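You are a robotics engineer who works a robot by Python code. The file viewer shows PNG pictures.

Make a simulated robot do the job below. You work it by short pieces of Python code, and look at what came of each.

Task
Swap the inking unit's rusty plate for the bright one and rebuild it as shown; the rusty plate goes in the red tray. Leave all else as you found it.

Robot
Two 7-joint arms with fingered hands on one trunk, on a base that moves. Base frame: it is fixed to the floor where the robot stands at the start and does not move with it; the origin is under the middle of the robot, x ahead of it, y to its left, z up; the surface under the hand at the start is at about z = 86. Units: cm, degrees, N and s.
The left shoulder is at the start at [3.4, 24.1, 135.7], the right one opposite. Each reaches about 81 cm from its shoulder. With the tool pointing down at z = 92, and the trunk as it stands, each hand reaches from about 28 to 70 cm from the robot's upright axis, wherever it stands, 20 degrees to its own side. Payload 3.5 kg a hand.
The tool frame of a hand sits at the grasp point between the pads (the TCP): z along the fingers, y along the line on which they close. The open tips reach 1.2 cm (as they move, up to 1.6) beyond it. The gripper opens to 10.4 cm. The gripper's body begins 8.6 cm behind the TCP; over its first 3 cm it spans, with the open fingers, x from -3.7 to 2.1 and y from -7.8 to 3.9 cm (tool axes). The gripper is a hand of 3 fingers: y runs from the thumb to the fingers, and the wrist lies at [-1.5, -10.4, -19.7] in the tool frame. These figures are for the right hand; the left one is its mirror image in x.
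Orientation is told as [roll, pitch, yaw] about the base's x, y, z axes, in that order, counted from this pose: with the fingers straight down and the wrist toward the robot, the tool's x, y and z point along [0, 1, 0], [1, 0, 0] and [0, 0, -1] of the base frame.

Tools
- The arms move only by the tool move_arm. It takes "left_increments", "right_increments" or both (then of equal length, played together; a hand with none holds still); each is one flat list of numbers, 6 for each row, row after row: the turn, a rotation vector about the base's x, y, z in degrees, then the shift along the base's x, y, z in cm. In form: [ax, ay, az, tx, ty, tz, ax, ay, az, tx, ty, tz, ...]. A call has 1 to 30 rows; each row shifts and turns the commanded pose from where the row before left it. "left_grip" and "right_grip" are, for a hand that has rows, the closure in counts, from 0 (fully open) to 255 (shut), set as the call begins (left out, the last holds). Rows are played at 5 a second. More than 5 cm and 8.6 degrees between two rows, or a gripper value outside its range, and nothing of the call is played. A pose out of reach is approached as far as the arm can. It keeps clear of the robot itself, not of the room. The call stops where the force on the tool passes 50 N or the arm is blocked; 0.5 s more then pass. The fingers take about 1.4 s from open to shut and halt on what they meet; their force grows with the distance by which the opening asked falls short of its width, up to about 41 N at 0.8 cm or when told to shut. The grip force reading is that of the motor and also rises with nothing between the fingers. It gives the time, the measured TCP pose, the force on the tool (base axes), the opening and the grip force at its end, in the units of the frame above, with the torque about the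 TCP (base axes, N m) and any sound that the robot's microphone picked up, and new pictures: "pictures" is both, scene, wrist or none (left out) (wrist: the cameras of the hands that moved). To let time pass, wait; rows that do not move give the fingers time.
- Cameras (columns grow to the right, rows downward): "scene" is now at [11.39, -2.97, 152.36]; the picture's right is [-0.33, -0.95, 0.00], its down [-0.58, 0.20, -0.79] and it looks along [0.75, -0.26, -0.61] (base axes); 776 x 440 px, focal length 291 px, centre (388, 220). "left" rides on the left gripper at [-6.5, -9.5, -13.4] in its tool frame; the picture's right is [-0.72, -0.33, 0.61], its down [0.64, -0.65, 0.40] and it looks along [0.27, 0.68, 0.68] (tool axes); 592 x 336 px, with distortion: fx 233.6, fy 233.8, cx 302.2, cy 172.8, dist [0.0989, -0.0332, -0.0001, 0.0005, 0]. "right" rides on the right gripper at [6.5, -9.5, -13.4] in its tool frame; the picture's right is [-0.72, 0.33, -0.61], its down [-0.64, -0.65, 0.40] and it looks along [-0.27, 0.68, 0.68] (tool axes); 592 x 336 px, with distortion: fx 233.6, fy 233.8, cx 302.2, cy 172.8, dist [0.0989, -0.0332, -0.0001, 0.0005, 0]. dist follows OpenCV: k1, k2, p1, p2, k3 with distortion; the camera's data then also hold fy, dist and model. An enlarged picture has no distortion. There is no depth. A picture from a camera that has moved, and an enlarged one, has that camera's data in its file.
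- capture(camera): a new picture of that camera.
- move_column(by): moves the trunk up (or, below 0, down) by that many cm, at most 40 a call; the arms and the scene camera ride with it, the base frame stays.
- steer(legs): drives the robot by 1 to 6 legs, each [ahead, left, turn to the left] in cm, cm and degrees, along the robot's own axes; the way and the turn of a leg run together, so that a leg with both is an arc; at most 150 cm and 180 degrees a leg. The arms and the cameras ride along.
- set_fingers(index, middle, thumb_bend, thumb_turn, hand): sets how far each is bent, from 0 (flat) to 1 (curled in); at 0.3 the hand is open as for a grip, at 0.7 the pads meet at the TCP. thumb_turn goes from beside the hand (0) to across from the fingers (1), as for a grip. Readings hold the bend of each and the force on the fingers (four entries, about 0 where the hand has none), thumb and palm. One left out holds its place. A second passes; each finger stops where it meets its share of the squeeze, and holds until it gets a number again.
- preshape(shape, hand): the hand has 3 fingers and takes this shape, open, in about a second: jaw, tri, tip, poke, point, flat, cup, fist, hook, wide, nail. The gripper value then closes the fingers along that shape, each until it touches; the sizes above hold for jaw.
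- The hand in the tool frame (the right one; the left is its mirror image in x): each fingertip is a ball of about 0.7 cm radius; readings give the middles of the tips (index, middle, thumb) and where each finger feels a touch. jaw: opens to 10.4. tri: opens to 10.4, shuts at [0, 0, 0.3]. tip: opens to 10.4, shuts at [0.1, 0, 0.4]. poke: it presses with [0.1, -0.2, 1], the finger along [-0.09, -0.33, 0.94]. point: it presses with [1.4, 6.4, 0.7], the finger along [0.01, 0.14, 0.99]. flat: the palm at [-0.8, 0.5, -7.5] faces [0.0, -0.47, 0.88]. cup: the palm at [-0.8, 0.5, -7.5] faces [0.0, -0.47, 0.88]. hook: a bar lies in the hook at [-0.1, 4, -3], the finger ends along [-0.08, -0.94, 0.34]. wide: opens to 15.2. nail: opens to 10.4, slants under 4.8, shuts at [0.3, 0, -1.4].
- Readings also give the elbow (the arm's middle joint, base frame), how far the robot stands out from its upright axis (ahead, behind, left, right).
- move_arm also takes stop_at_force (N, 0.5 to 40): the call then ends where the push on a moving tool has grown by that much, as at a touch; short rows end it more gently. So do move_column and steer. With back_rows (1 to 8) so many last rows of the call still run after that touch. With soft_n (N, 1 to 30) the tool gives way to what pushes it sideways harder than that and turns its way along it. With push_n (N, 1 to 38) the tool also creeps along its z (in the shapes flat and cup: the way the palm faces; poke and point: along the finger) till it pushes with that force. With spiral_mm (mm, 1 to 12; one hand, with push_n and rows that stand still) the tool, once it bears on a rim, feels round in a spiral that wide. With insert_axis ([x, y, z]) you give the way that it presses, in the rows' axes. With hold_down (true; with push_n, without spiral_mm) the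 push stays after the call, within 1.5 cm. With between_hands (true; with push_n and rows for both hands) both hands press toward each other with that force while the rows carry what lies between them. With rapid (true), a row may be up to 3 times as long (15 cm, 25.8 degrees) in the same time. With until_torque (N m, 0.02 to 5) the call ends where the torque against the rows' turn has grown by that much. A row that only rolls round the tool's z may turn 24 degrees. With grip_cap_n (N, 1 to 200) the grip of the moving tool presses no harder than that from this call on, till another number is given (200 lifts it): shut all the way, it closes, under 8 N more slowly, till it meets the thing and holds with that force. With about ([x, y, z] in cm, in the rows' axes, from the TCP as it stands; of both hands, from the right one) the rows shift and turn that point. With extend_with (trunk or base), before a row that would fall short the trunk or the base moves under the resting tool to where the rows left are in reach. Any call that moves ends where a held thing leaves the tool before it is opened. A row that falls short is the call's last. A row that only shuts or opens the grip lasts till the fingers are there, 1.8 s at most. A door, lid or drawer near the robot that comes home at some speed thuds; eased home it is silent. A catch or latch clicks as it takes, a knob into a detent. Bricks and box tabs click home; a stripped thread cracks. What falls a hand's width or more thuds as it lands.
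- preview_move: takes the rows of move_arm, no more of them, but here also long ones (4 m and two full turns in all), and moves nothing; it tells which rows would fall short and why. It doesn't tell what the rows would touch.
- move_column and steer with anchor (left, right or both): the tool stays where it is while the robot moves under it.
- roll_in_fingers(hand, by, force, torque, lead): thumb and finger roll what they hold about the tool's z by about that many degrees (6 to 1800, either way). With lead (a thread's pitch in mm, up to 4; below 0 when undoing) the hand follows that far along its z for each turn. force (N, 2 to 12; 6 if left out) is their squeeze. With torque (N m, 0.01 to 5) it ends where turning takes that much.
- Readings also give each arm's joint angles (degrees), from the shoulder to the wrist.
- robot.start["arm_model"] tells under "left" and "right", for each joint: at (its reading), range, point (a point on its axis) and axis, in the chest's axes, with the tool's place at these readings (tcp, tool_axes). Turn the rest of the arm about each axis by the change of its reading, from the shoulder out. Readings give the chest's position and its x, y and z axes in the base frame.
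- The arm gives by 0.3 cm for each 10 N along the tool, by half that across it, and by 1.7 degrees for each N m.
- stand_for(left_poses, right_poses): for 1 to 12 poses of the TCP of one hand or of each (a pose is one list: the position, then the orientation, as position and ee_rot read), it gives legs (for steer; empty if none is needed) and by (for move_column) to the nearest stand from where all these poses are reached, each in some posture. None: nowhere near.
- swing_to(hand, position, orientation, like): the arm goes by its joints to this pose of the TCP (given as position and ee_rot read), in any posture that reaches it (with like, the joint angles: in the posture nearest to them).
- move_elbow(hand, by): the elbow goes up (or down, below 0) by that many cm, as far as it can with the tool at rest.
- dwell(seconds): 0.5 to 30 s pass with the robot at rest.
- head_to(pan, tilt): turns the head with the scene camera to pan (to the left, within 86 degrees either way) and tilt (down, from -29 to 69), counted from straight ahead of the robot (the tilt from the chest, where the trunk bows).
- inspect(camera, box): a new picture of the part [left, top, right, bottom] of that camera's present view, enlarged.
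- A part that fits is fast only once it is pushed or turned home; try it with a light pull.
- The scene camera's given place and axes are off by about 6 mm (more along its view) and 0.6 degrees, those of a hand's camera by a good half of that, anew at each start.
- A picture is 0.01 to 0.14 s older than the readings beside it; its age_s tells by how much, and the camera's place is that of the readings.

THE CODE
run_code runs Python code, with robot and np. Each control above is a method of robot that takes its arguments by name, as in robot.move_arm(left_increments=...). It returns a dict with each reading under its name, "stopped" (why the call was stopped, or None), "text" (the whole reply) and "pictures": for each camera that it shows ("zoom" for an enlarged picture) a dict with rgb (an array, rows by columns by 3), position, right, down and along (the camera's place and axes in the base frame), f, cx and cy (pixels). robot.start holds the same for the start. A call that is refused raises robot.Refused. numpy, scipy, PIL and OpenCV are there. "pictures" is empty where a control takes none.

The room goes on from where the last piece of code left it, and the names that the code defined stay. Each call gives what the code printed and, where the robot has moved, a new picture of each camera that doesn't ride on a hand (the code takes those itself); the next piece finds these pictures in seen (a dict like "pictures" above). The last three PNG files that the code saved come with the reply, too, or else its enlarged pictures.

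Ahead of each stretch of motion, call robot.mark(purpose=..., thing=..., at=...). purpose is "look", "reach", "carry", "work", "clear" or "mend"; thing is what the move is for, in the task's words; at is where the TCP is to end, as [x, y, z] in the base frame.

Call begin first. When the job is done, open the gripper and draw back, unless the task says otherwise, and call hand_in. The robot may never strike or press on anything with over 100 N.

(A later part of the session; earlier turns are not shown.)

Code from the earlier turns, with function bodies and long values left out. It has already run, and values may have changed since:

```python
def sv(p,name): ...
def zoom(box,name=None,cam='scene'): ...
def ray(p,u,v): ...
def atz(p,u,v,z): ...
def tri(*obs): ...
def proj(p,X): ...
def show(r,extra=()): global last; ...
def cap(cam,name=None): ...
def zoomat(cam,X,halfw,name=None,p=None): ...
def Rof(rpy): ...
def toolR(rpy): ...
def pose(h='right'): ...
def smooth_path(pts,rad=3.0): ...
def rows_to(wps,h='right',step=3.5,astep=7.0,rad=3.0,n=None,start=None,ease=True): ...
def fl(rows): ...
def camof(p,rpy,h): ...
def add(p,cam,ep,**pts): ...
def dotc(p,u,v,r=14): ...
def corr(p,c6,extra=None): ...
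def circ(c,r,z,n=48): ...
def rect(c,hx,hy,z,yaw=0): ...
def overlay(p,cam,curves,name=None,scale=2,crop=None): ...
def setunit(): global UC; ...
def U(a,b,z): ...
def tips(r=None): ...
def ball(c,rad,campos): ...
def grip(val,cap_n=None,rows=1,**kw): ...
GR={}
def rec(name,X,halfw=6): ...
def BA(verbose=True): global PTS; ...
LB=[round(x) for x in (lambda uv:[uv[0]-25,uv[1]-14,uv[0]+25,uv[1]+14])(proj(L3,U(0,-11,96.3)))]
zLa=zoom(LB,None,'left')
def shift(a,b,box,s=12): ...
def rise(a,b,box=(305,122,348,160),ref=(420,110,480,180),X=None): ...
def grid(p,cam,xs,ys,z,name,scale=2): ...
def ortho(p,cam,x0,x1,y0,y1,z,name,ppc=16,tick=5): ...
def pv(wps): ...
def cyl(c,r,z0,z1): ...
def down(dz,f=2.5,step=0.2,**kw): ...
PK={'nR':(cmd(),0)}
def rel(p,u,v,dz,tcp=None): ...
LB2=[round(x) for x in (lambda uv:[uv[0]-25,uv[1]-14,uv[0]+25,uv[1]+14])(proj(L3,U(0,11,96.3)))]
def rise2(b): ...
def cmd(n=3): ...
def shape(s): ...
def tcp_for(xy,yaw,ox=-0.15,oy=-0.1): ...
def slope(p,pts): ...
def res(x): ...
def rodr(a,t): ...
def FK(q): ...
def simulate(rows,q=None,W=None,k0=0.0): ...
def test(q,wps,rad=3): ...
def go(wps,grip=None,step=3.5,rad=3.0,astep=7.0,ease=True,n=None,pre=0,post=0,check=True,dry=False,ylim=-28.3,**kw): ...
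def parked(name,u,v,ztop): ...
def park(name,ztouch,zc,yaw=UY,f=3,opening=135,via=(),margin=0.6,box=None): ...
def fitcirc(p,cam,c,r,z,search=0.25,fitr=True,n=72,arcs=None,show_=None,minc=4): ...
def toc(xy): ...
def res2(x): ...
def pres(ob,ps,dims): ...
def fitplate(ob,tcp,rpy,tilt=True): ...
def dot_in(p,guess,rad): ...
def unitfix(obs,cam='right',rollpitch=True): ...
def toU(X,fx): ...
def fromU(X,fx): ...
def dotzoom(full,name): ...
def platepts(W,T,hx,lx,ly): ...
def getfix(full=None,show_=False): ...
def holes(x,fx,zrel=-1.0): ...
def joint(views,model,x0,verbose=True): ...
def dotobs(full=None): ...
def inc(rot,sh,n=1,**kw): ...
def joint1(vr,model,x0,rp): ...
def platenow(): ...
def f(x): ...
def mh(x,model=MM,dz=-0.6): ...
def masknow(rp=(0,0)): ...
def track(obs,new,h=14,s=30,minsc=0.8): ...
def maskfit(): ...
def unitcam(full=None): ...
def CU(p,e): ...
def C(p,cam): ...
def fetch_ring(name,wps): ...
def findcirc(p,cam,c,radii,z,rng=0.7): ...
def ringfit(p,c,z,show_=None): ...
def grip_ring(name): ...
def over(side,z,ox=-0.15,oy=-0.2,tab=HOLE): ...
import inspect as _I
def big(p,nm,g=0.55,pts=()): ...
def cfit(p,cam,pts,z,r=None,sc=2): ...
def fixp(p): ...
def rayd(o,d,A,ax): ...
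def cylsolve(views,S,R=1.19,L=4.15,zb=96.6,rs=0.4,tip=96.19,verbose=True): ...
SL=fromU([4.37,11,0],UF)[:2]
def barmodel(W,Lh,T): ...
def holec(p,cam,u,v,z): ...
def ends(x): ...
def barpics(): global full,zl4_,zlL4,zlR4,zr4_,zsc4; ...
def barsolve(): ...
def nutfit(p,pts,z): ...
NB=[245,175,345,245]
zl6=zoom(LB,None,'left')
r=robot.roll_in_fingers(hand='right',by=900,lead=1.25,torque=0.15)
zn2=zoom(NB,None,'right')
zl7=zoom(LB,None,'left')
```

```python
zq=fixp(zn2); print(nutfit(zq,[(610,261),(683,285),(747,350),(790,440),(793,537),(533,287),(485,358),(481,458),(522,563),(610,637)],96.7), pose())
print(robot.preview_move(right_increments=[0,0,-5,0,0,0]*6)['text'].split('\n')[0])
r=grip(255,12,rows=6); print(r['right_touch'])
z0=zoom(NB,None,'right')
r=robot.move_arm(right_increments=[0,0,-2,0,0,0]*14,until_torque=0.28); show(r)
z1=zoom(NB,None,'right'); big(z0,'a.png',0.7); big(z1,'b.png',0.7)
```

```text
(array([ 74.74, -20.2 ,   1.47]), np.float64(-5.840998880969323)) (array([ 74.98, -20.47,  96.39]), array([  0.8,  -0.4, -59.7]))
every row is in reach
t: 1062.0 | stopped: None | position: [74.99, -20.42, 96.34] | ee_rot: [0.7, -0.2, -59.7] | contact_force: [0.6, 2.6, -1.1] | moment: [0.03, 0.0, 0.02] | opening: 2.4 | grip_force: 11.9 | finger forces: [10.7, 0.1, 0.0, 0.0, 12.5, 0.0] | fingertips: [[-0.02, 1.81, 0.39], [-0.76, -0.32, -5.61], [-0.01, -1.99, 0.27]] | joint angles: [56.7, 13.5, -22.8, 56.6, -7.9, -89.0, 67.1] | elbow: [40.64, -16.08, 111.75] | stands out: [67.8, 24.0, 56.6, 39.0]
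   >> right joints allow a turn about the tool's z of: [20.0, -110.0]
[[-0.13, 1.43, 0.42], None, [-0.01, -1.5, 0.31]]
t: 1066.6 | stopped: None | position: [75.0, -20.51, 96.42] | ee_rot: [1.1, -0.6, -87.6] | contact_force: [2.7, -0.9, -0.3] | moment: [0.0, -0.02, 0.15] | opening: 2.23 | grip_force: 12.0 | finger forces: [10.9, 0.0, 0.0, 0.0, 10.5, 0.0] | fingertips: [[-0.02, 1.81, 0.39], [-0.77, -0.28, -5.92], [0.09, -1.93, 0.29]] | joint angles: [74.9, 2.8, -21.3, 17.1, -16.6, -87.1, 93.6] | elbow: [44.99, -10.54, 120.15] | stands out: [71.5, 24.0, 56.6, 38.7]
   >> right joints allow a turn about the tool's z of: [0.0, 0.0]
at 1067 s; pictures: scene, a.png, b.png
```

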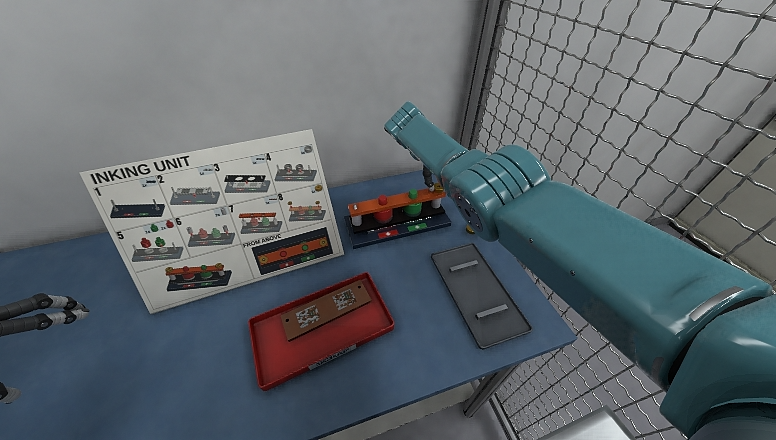

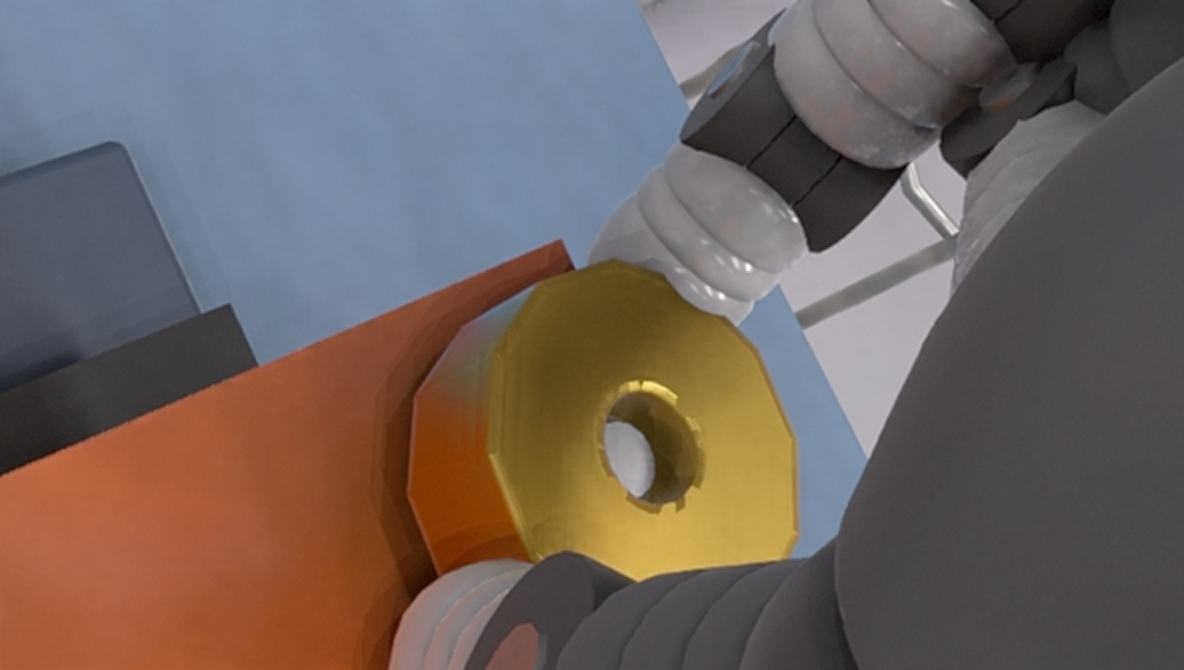

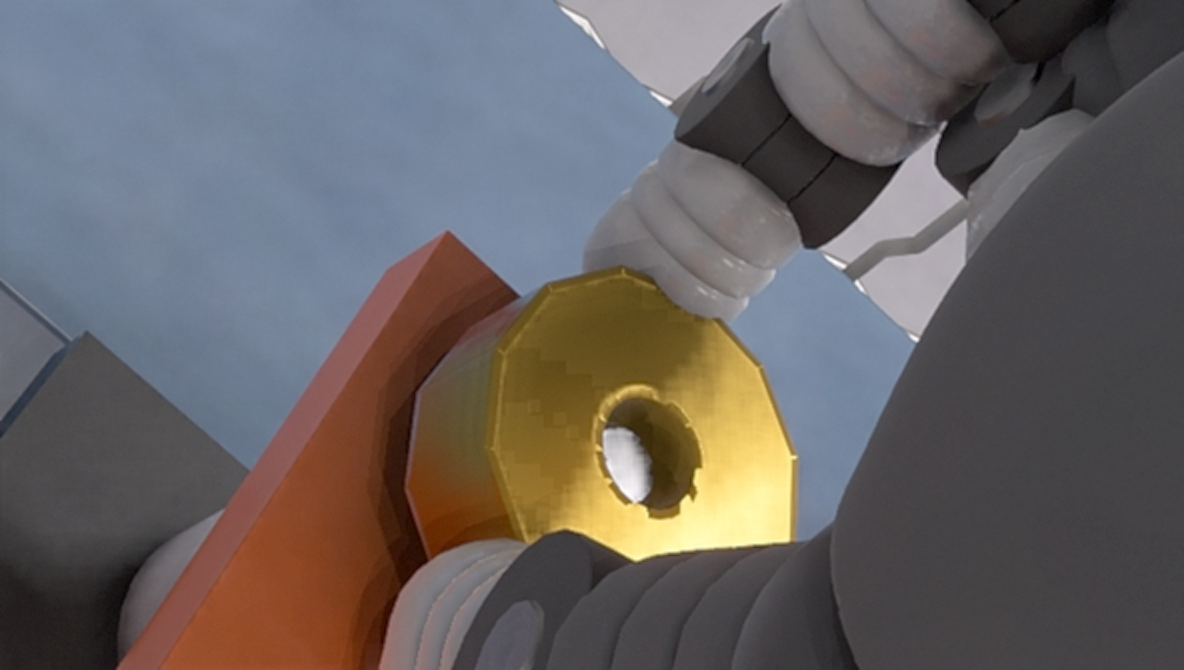

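```python
print(nutfit(z0,[(619,259),(541,282),(492,354),(489,455),(758,348),(797,440),(800,535)],96.7))
print(nutfit(z1,[(624,266),(548,284),(495,349),(487,447),(763,364),(798,457)],96.7))
q=GR['nR']['z']; print(nutfit(q,[(570,200),(520,211),(490,252),(478,322),(497,403),(718,347),(712,420)],96.7))
zl8=zoom(LB,None,'left'); big(zl8,'a.png',0.7)
```

```text
(array([ 74.96, -20.48,   1.48]), np.float64(-6.6620093791826065))
(array([ 74.98, -20.34,   1.49]), np.float64(-7.955676721901156))
(array([ 74.81, -20.34,   1.49]), np.float64(-13.570538446057487))
at 1067 s; pictures: a.png
```

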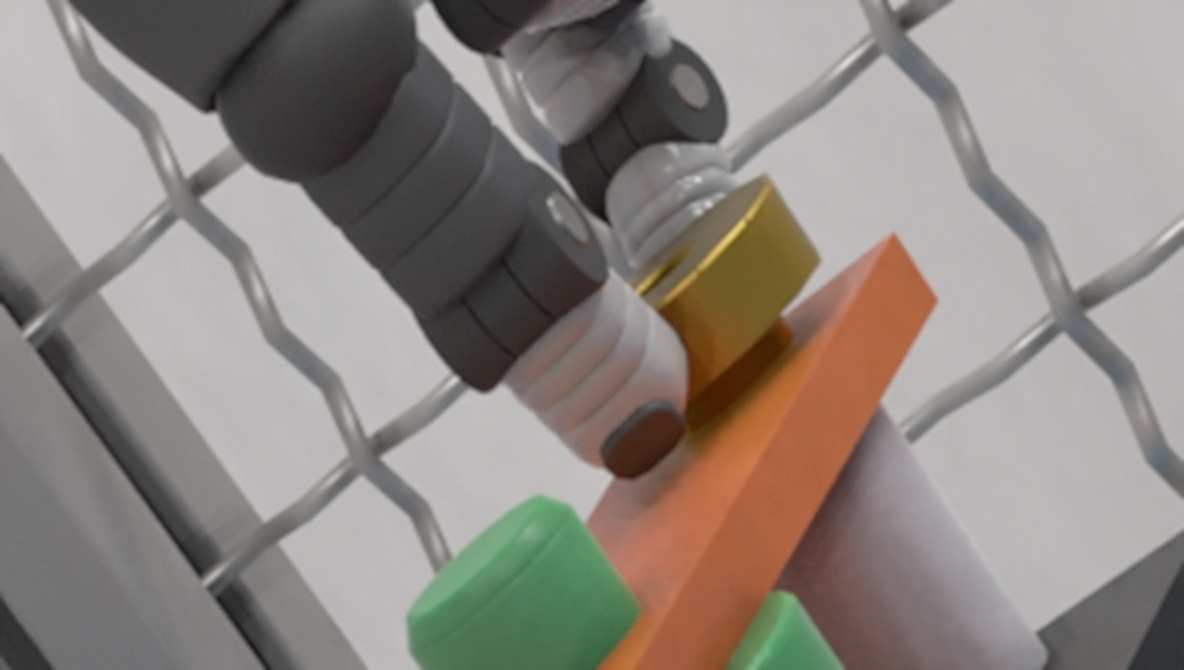

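```python
zoom([275,175,340,232],'a.png','scene'); zoom([240,220,345,285],'b.png','scene'); zoom([135,245,255,310],'c.png','scene')
```

```text
at 1067 s; pictures: a.png, b.png, c.png
```

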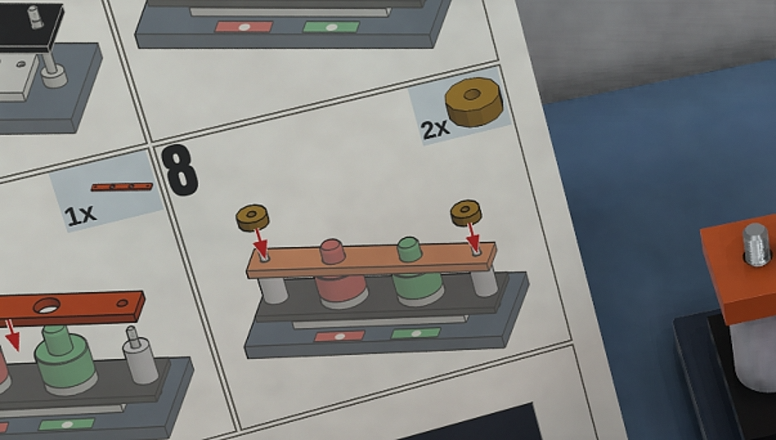

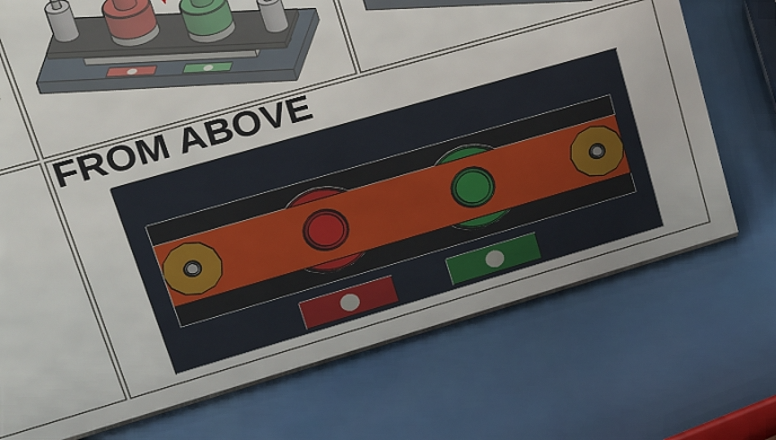

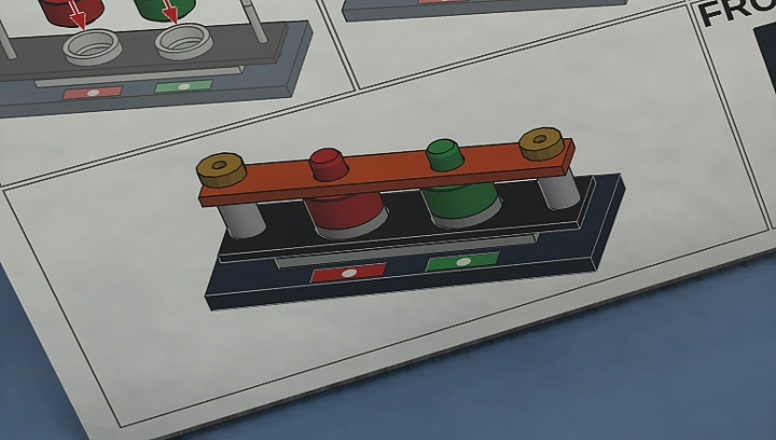

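```python
grip(165,rows=2)
c=cmd()
r=go([([74.92,-20.43,96.5],-8)],astep=7.0,ease=False,post=1); print(cmd())
z0=zoom(NB,None,'right'); big(z0,'a.png',0.7)
```

```text
t: 1068.1 | stopped: None | position: [74.94, -20.46, 96.42] | ee_rot: [0.9, -0.5, -87.7] | contact_force: [0.4, -0.1, 0.2] | moment: [0.01, -0.01, 0.01] | opening: 3.64 | grip_force: 0.1 | finger forces: [0.0, 0.0, 0.0, 0.0, 0.2, 0.1] | fingertips: [[0.0, 2.55, 0.42], [-0.9, -0.39, -4.78], [0.07, -2.78, 0.37]] | joint angles: [74.9, 2.7, -21.3, 17.1, -16.6, -87.2, 93.8] | elbow: [44.99, -10.54, 120.15] | stands out: [71.5, 24.0, 56.6, 39.2]
   >> right joints allow a turn about the tool's z of: [0.0, 0.0]
elbow ymin -22.7 zmin 109.9 wrist ymin -20.5 q end [ 50.  26. -21.  69.  24. -71.  16.]
t: 1071.1 | stopped: None | position: [74.75, -20.57, 96.48] | ee_rot: [0.1, -0.1, -8.0] | contact_force: [0.4, 0.0, 0.3] | moment: [0.03, 0.0, 0.02] | opening: 3.65 | grip_force: 0.0 | finger forces: [0.1, 0.1, 0.0, 0.0, 0.0, 0.1] | fingertips: [[0.0, 2.55, 0.42], [-0.92, -0.39, -4.64], [0.07, -2.78, 0.37]] | joint angles: [49.4, 26.4, -20.6, 68.8, 24.5, -70.9, 16.3] | elbow: [37.04, -22.76, 110.39] | stands out: [69.0, 24.0, 56.6, 43.5]
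   >> right joints allow a turn about the tool's z of: [70.0, -50.0]
[ 74.96 -20.45  96.48]
at 1071 s; pictures: scene, a.png
```

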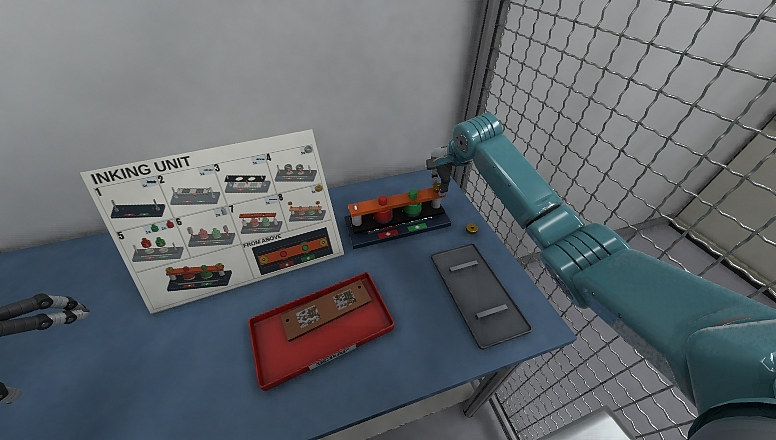

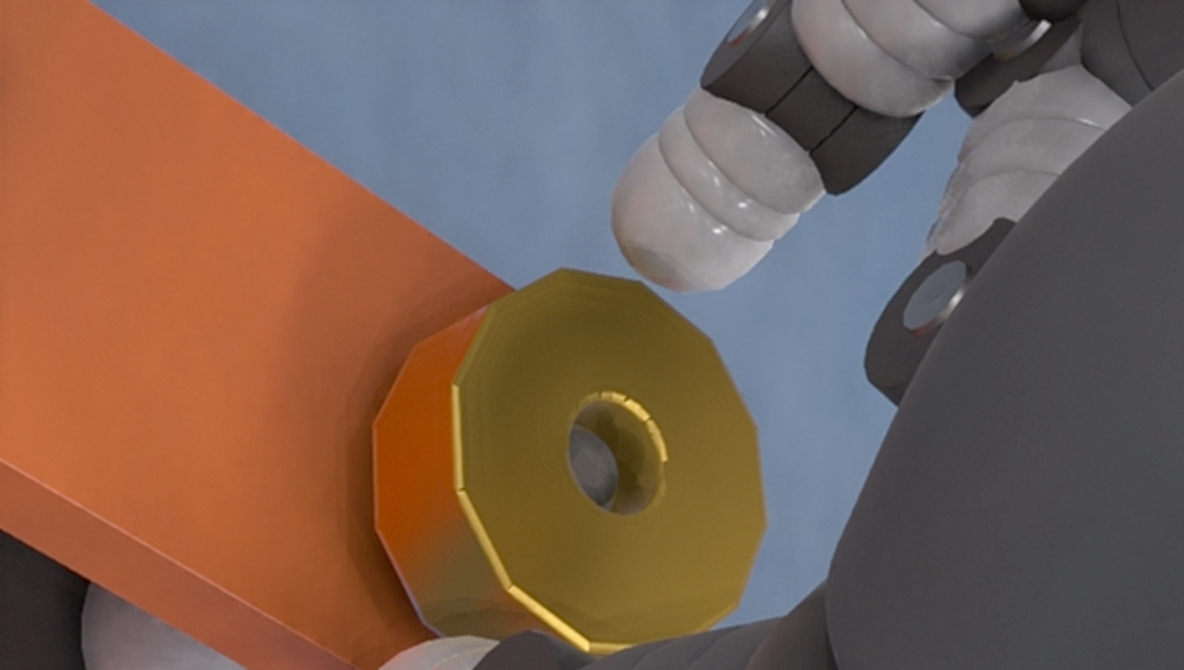

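```python
V0=[(560,267),(640,281),(711,338),(757,427),(767,523),(738,610),(488,305),(452,384),(456,490),(505,588),(585,652)]
print(nutfit(z0,V0,96.7))
r=robot.move_arm(right_increments=[0,0,0,-0.07,0,-0.05]+[0]*6*6,right_grip=255,grip_cap_n=15); show(r); print(r['right_touch'])
r=robot.move_arm(right_increments=[0,0,-1.5,0,0,0]*10+[0]*12,until_torque=0.3); show(r)
z1=zoom(NB,None,'right'); big(z1,'a.png',0.7)
```

```text
(array([ 74.77, -20.53,   1.5 ]), np.float64(-7.791412993919302))
t: 1073.1 | stopped: None | position: [74.71, -20.54, 96.45] | ee_rot: [0.2, -0.1, -8.0] | contact_force: [-1.4, 0.9, 1.6] | moment: [-0.02, 0.03, 0.03] | opening: 2.06 | grip_force: 14.8 | finger forces: [13.3, 0.1, 0.0, 0.0, 13.9, 0.0] | fingertips: [[0.01, 1.7, 0.46], [-0.82, -0.3, -5.73], [0.02, -1.99, 0.29]] | joint angles: [49.3, 26.4, -20.6, 68.9, 24.4, -70.9, 16.4] | elbow: [37.04, -22.76, 110.39] | stands out: [68.3, 24.0, 56.6, 43.5]
   >> right joints allow a turn about the tool's z of: [70.0, -50.0]
[[-0.02, 1.27, 0.36], None, [-0.01, -1.47, 0.35]]
t: 1077.2 | stopped: None | position: [74.7, -20.58, 96.43] | ee_rot: [0.0, -0.1, -22.7] | contact_force: [0.0, -0.5, -0.3] | moment: [0.0, 0.05, 0.32] | opening: 2.18 | grip_force: 14.9 | finger forces: [16.6, 0.0, 0.1, 0.0, 17.4, 0.1] | fingertips: [[0.01, 1.7, 0.46], [-0.84, -0.34, -5.97], [-0.15, -1.99, 0.24]] | joint angles: [49.6, 23.3, -20.9, 69.5, 12.8, -76.0, 32.3] | elbow: [37.6, -21.0, 110.34] | stands out: [68.4, 24.0, 56.6, 41.8]
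   >> right joints allow a turn about the tool's z of: [60.0, -70.0]
at 1077 s; pictures: scene, a.png
```

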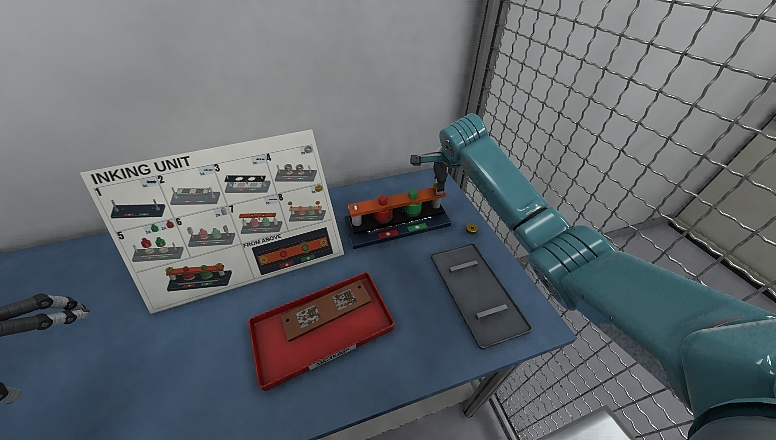

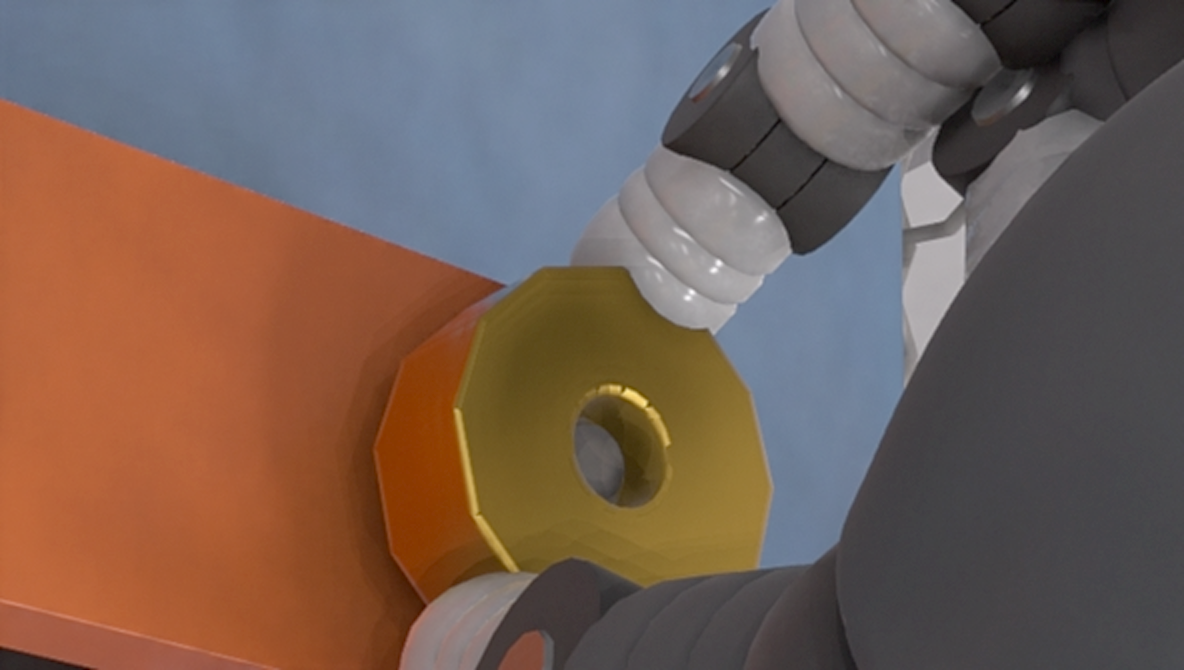

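```python
print(nutfit(z1,[(540,266),(623,266),(750,394),(773,487),(480,317),(453,410),(473,515)],96.7))
r=robot.move_arm(right_increments=[0,0,0,0,0,0.06]*4,stop_at_force=3); show(r); print(cmd())
zl8=zoom(LB,None,'left'); big(zl8,'a.png',0.7)
```

```text
(array([ 74.87, -20.21,   1.48]), np.float64(-13.126792720780784))
t: 1078.7 | stopped: stopped in row 4 (right hand): the force on the tool changed by as much as was asked; the commanded pose now lies on the row's line, as far along as the tool got | position: [74.71, -20.55, 96.44] | ee_rot: [0.0, 0.0, -22.3] | contact_force: [-0.1, 0.3, 0.0] | moment: [0.03, 0.0, 0.34] | opening: 2.13 | grip_force: 15.1 | finger forces: [16.8, 0.0, 0.1, 0.0, 17.2, 0.0] | fingertips: [[0.01, 1.7, 0.35], [-0.84, -0.34, -5.97], [0.04, -2.03, 0.34]] | joint angles: [49.5, 23.3, -20.9, 69.5, 13.1, -75.9, 31.9] | elbow: [37.6, -21.0, 110.34] | stands out: [68.4, 24.0, 56.6, 41.9]
   >> right joints allow a turn about the tool's z of: [60.0, -70.0]
   >> stopped in row 4 (right hand): the force on the tool changed by as much as was asked; the commanded pose now lies on the row's line, as far along as the tool got
[ 74.88 -20.46  96.41]
at 1079 s; pictures: scene, a.png
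```

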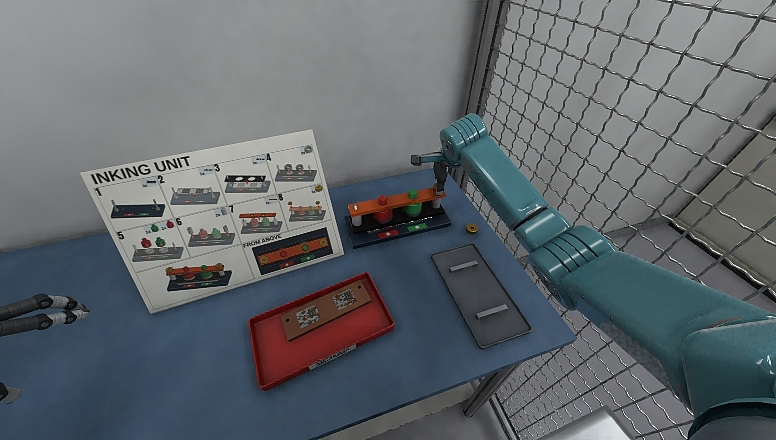

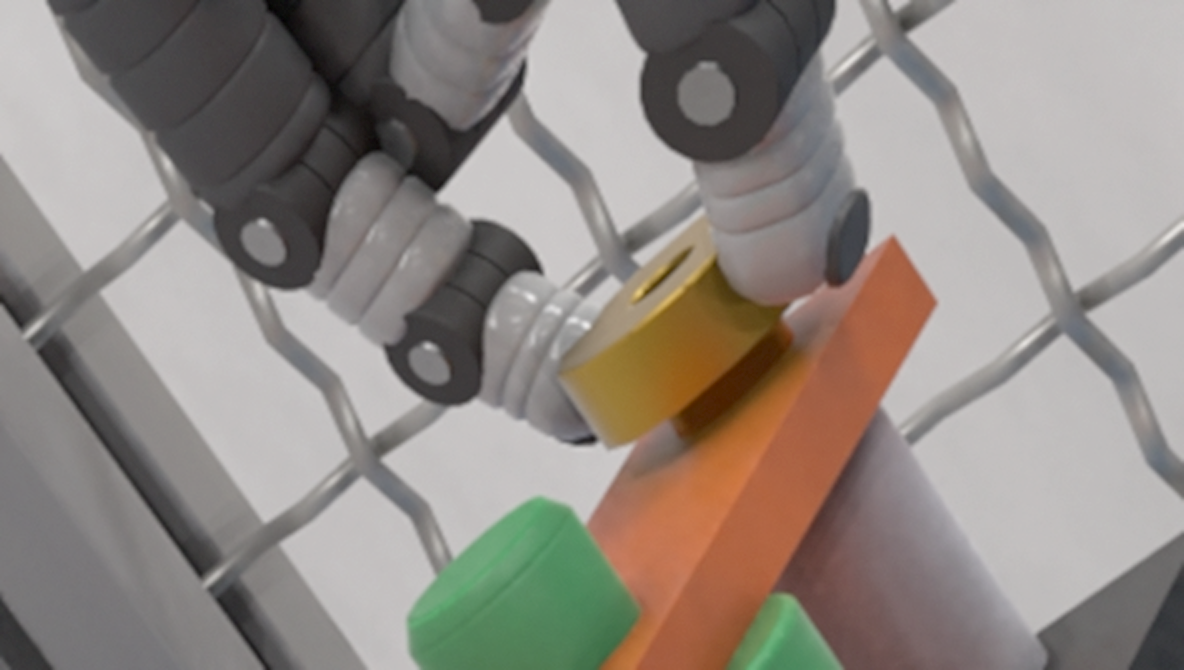

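```python
q=dict(GR['nL_park']['z']); q['position']=GR['nL_park']['cmd']+toolR(GR['nL_park']['pose'][1])@[6.5,-9.5,-13.4]
robot.mark(purpose='clear',thing='right nut',at=[74.9,-20.45,99.5])
grip(160,rows=2)
robot.mark(purpose='reach',thing='left nut',at=[65.7,-26.9,87.7])
c=cmd()
W=[([c[0],c[1],99.6],-20),([68.5,-25,98.5],-16),([65.7,-26.9,94.5],-14),([65.7,-26.9,90.3],-14)]
go(W,rad=2.0,step=2.6,post=1); print(cmd())
zn=fixp(zoomat('right',PK['nL'],5,None)); big(zn,'a.png',0.7)
```

```text
t: 1080.1 | stopped: None | position: [74.71, -20.55, 96.44] | ee_rot: [-0.1, 0.0, -23.4] | contact_force: [-0.6, 0.1, -0.9] | moment: [0.02, -0.03, 0.0] | opening: 3.83 | grip_force: 0.1 | finger forces: [0.1, 0.1, 0.0, 0.0, 0.0, 0.0] | fingertips: [[0.08, 2.71, 0.39], [-0.88, -0.45, -4.75], [0.05, -2.69, 0.32]] | joint angles: [49.6, 23.1, -20.9, 69.4, 12.4, -76.3, 32.9] | elbow: [37.44, -21.21, 110.17] | stands out: [69.0, 24.0, 56.6, 41.7]
   >> right joints allow a turn about the tool's z of: [60.0, -70.0]
elbow ymin -28.1 zmin 106.0 wrist ymin -25.9 q end [ 26.  36. -11.  87.  25. -68.  22.]
t: 1082.5 | stopped: None | position: [65.8, -26.88, 90.37] | ee_rot: [0.0, 0.0, -14.1] | contact_force: [0.5, -0.1, -0.5] | moment: [0.02, 0.01, 0.0] | opening: 3.81 | grip_force: 0.0 | finger forces: [0.1, 0.0, 0.1, 0.0, 0.0, 0.0] | fingertips: [[0.08, 2.71, 0.39], [-0.88, -0.45, -4.75], [0.0, -2.73, 0.4]] | joint angles: [26.4, 35.9, -10.8, 86.8, 24.8, -68.4, 22.2] | elbow: [27.82, -27.59, 105.82] | stands out: [59.9, 24.0, 56.6, 48.1]
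   >> right joints allow a turn about the tool's z of: [110.0, -80.0]
[ 65.75 -26.9   90.35]
at 1083 s; pictures: scene, a.png
```

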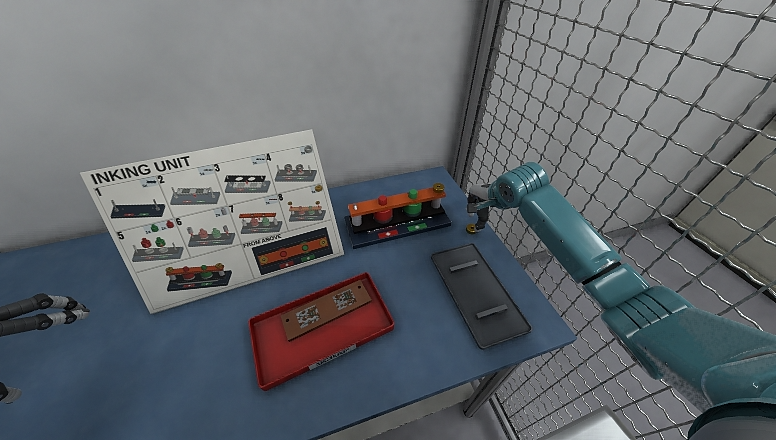

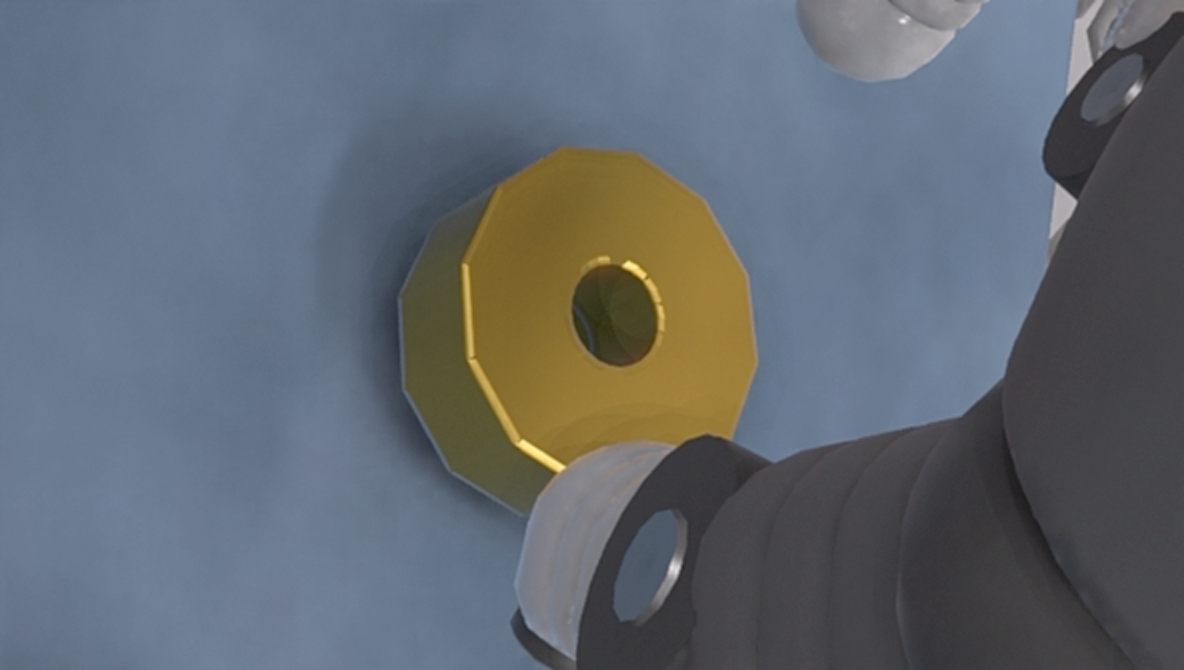

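```python
X,ph=nutfit(zn,[(564,146),(638,152),(706,201),(750,277),(759,363),(495,186),(461,262),(467,359),(515,444)],87.9); print(X,ph)
yw=ph if ph<0 else ph-30
if yw>-8: print('yaw',yw)
t=tcp_for(X[:2],yw,ox=0.04,oy=-0.15)
r=go([([t[0],t[1],87.7],yw)],step=0.9,stop_at_force=4,ylim=-28.5); assert not r['stopped']
r=grip(255,8,rows=8); print(r['right_touch'],cmd())
zn0=zoom(NB,None,'right'); big(zn0,'a.png',0.7)
```

```text
[ 65.67 -26.81   1.49] -10.502963317579088
t: 1083.9 | stopped: None | position: [65.89, -26.86, 87.58] | ee_rot: [0.0, 0.0, -10.0] | contact_force: [-0.4, 0.2, -0.5] | moment: [0.03, 0.0, 0.01] | opening: 3.81 | grip_force: 0.0 | finger forces: [0.0, 0.1, 0.0, 0.1, 0.1, 0.0] | fingertips: [[0.08, 2.71, 0.39], [-0.88, -0.45, -4.75], [0.0, -2.73, 0.4]] | joint angles: [25.6, 35.6, -11.8, 82.3, 27.5, -62.4, 17.0] | elbow: [27.27, -27.3, 105.46] | stands out: [60.0, 24.0, 56.6, 48.0]
   >> right joints allow a turn about the tool's z of: [100.0, -70.0]
t: 1086.1 | stopped: None | position: [65.87, -26.9, 87.58] | ee_rot: [0.0, 0.0, -10.1] | contact_force: [-0.6, 0.3, -0.3] | moment: [-0.01, 0.01, -0.01] | opening: 2.23 | grip_force: 8.1 | finger forces: [7.7, 0.1, 0.1, 0.0, 7.6, 0.0] | fingertips: [[0.13, 1.78, 0.4], [-0.81, -0.23, -5.79], [-0.06, -2.06, 0.31]] | joint angles: [25.6, 35.6, -11.8, 82.4, 27.5, -62.4, 17.0] | elbow: [27.27, -27.3, 105.46] | stands out: [59.4, 24.0, 56.6, 48.0]
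   >> right joints allow a turn about the tool's z of: [100.0, -70.0]
[[-0.06, 1.36, 0.44], None, [0.15, -1.43, 0.22]] [ 65.83 -26.84  87.65]
at 1086 s; pictures: scene, a.png
```

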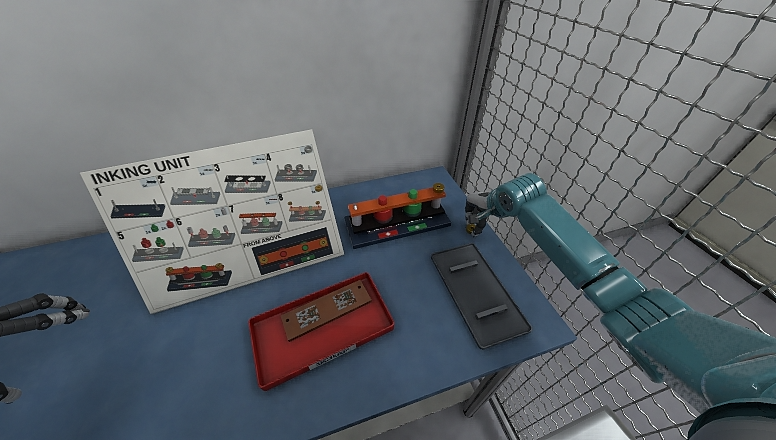

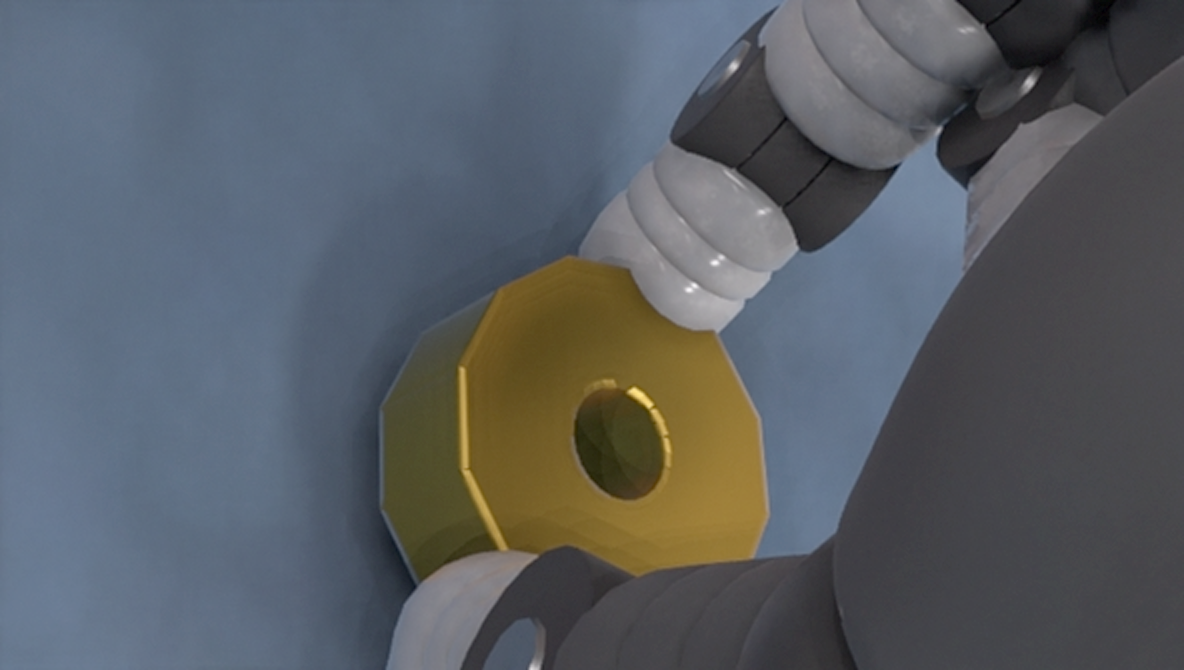

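```python
t=np.array([75.7,1.5])
robot.mark(purpose='carry',thing='left nut',at=[t[0],t[1],96.9])
c=cmd()
W=[([c[0],c[1],92.5],-11),([66.5,-18,98.5],-8),([71,-2,99.6],8),([t[0],t[1],99.6],10),([t[0],t[1],97.95],10)]
go(W,rad=2.2,step=3.0,post=1,ylim=-28.5); print(cmd())
zn1b=zoom([262,205,322,245],None,'right'); big(zn1b,'a.png',0.6); zl5=zoom(LB2,None,'left'); big(zl5,'b.png',0.8); zs5=zoom([331,185,379,217],None,'scene'); sv(zs5,'c.png')
```

```text
elbow ymin -27.9 zmin 106.0 wrist ymin -26.4 q end [ 56.   8. -32.  67.  21. -73.  17.]
t: 1090.1 | stopped: None | position: [75.63, 1.53, 97.82] | ee_rot: [0.3, -0.1, 9.8] | contact_force: [0.1, -0.4, 0.0] | moment: [-0.02, -0.04, 0.01] | opening: 2.14 | grip_force: 7.7 | finger forces: [7.5, 0.0, 0.0, 0.0, 7.4, 0.0] | fingertips: [[0.13, 1.78, 0.4], [-0.76, -0.17, -5.9], [0.13, -1.89, 0.27]] | joint angles: [55.8, 7.5, -31.7, 66.2, 20.3, -73.1, 16.6] | elbow: [40.77, -12.63, 110.98] | stands out: [69.3, 24.0, 56.6, 33.6]
   >> right joints allow a turn about the tool's z of: [70.0, -50.0]
[75.64  1.47 97.94]
at 1090 s; pictures: scene, a.png, b.png, c.png
```

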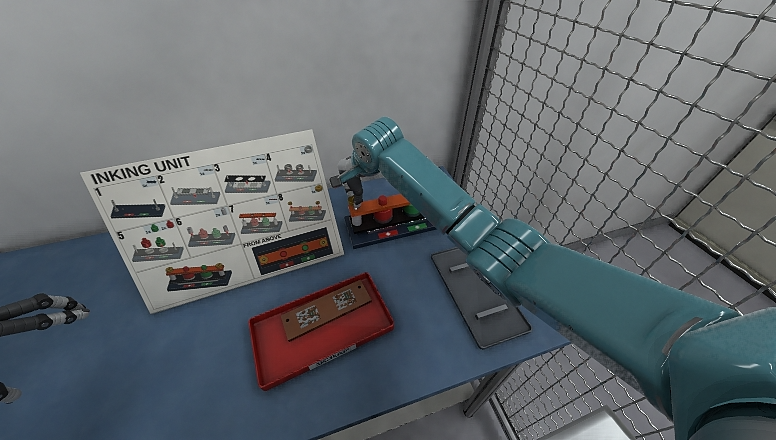

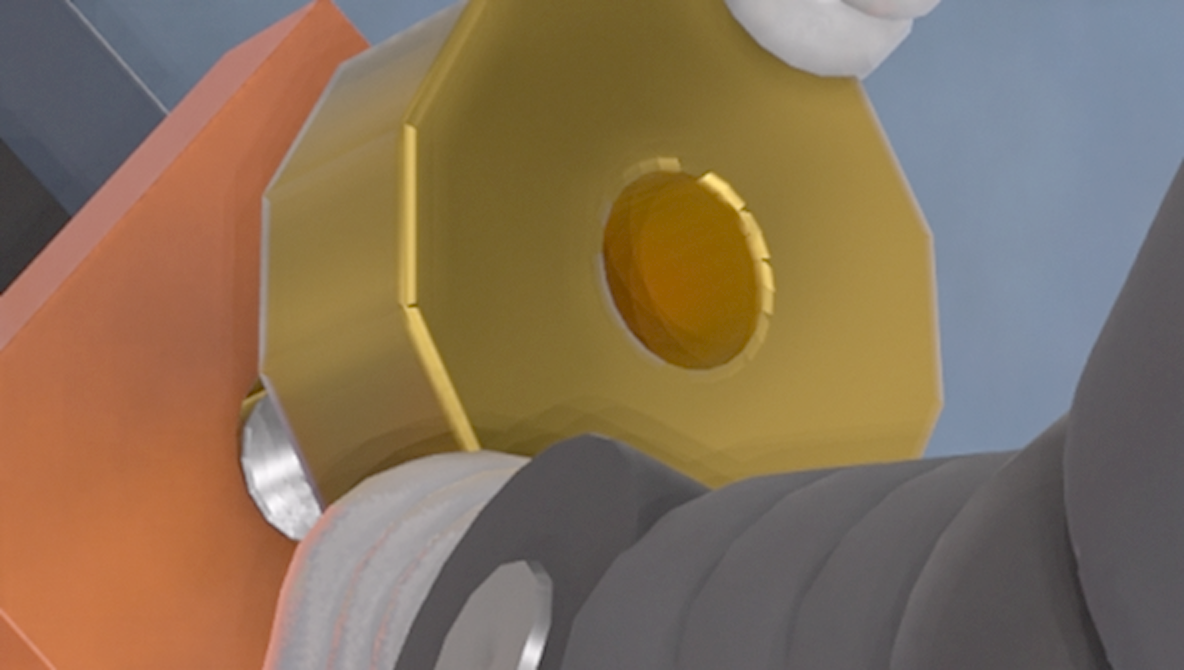

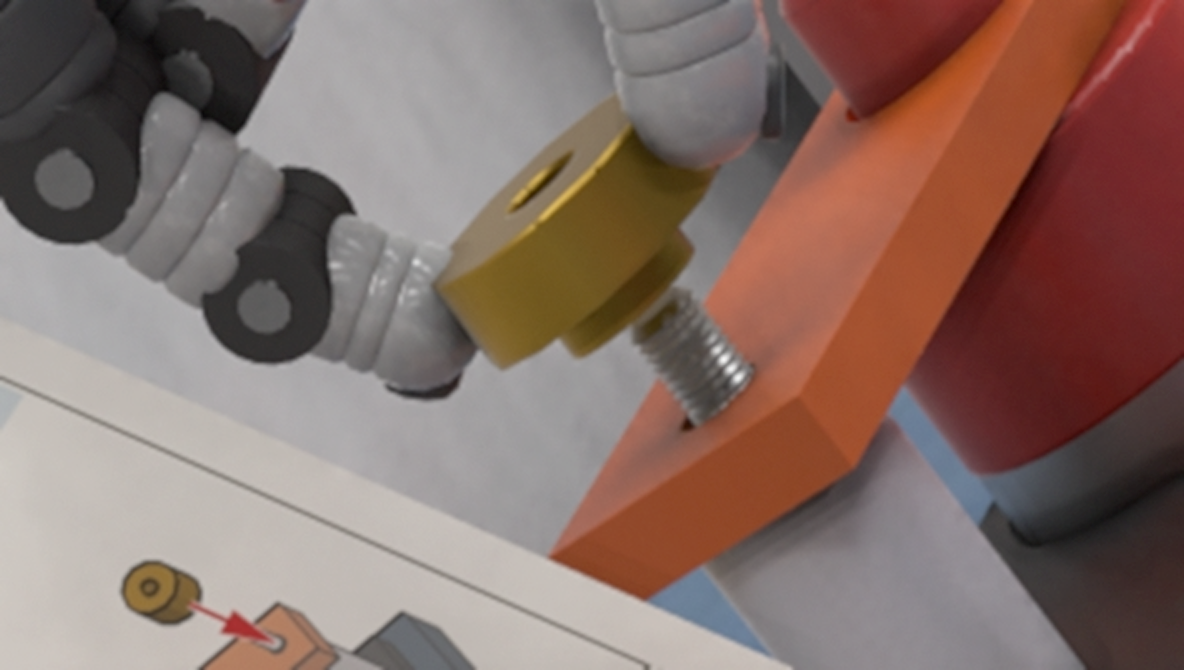

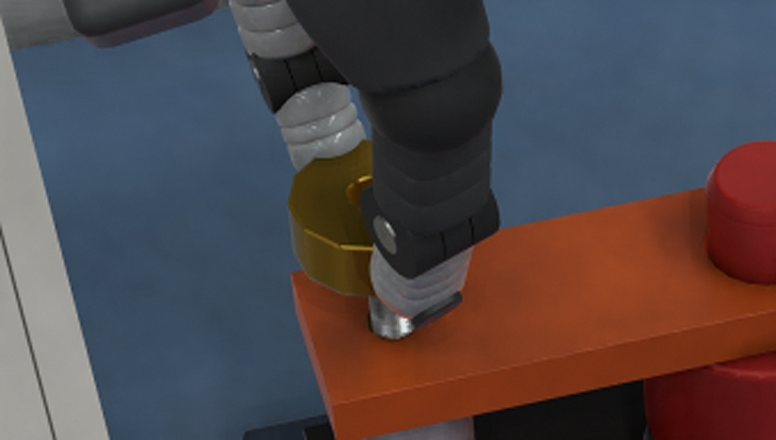

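```python
src=_I.getsource(cylsolve).replace("elif k=='stud':","elif k=='arc': P=o+d*(95.12-o[2])/d[2]; v=[np.linalg.norm(P[:2]-S)-0.42]\n                    elif k=='stud':"); exec(src)
Dr=dict(top=[(404,124),(400,305),(931,235),(943,400),(861,80)],tophole=[(683,270)],arc=[(242,415),(242,460),(262,510),(298,541)])
Dl=dict(botc=[(635,304)],tophole=[(540,183)],stud=[(634,340),(693,422),(692,292),(752,370)],tip=[(655,307)])
Ds=dict(side=[(288*2,207*2),(292*2,245*2)],stud=[(369*2,300*2),(372*2,322*2),(412*2,324*2)])
x=cylsolve([(zn1b,'right',Dr),(zl5,'left',Dl),(zs5,'scene',Ds)],SL,R=1.49,L=1.6,zb=96.4,rs=0.39)
x=cylsolve([(zn1b,'right',Dr),(zl5,'left',Dl)],SL,R=1.49,L=1.6,zb=96.4,rs=0.39)
```

```text
offset [ 0.11  0.09 96.38] tilt deg [ 0.7 -1.5] R 1.493 sd [0.04 0.04 0.03 0.02 0.02] views [ 0.18 -0.08 -0.28 -0.17 -0.08  0.01 -0.04  0.03 -0.05]
[('top', 0.01), ('top', 0.01), ('top', 0.0), ('top', 0.0), ('top', 0.01), ('tophole', -0.0), ('tophole', 0.0), ('arc', 0.02), ('arc', -0.0), ('arc', -0.0), ('arc', 0.0), ('botc', -0.01), ('botc', -0.01), ('tophole', 0.0), ('tophole', 0.01), ('stud', -0.04), ('stud', 0.0), ('stud', -0.01), ('stud', -0.02), ('tip', -0.01), ('tip', 0.0), ('side', 0.01), ('side', 0.0), ('stud', -0.02), ('stud', -0.02), ('stud', -0.06)]
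offset [ 0.14  0.04 96.37] tilt deg [ 0.4 -0.7] R 1.491 sd [0.05 0.07 0.03 0.02 0.03] views [ 0.12 -0.07 -0.18 -0.17 -0.09  0.  ]
[('top', 0.0), ('top', 0.01), ('top', 0.0), ('top', 0.01), ('top', 0.01), ('tophole', 0.0), ('tophole', 0.0), ('arc', 0.01), ('arc', -0.01), ('arc', -0.0), ('arc', 0.01), ('botc', -0.01), ('botc', -0.02), ('tophole', 0.0), ('tophole', 0.01), ('stud', -0.04), ('stud', 0.0), ('stud', -0.01), ('stud', -0.02), ('tip', -0.0), ('tip', 0.0)]
at 1090 s; pictures: none, as the robot has not moved
```

```python
rows=[[0,0,0,-0.11,-0.07,-0.04]]+[[0,0,0,0,0,-0.1]]*3
r=robot.move_arm(right_increments=fl(np.array(rows)),stop_at_force=3); show(r); print(cmd())
zl6=zoom(LB2,None,'left'); big(zl6,'c.png',0.8)
robot.mark(purpose='work',thing='left nut',at=[75.55,1.4,96.4])
r=robot.move_arm(right_increments=[0]*6*9,push_n=3.5,soft_n=1.5); show(r,['right_mean force']); print(cmd())
zn2=zoom(NB,None,'right'); big(zn2,'a.png',0.7); zl7=zoom(LB2,None,'left'); big(zl7,'b.png',0.8)
try: print(rise2(zl7))
except Exception as e: print(e)
```

```text
t: 1091.3 | stopped: None | position: [75.57, 1.28, 97.54] | ee_rot: [0.3, -0.1, 9.7] | contact_force: [1.8, 0.7, -0.3] | moment: [0.03, -0.02, 0.01] | opening: 2.1 | grip_force: 8.5 | finger forces: [7.8, 0.0, 0.0, 0.0, 7.7, 0.0] | fingertips: [[0.0, 1.73, 0.38], [-0.76, -0.17, -5.9], [0.13, -1.89, 0.27]] | joint angles: [55.2, 7.8, -31.7, 66.8, 20.3, -73.0, 16.7] | elbow: [40.35, -12.94, 110.74] | stands out: [69.1, 24.0, 56.6, 33.8]
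   >> right joints allow a turn about the tool's z of: [70.0, -50.0]
[75.55  1.41 97.58]
t: 1093.3 | stopped: None | position: [75.43, 1.62, 96.9] | ee_rot: [0.5, -0.2, 9.9] | contact_force: [-0.1, 1.4, 2.7] | moment: [0.03, -0.03, -0.01] | opening: 2.16 | grip_force: 7.7 | finger forces: [8.9, 0.0, 0.1, 0.1, 8.2, 0.0] | fingertips: [[0.11, 1.94, 0.35], [-0.76, -0.17, -5.9], [-0.04, -1.86, 0.24]] | joint angles: [54.8, 7.7, -31.8, 66.1, 20.0, -71.8, 16.6] | elbow: [40.31, -12.76, 110.6] | stands out: [69.1, 24.0, 56.6, 33.7] | mean force: [0.19, 0.88, 1.23]
   >> right joints allow a turn about the tool's z of: [70.0, -50.0]
[75.52  1.47 96.7 ]
(np.float64(0.48301164027216054), np.float32(0.9777443))
at 1094 s; pictures: scene, c.png, a.png, b.png
```

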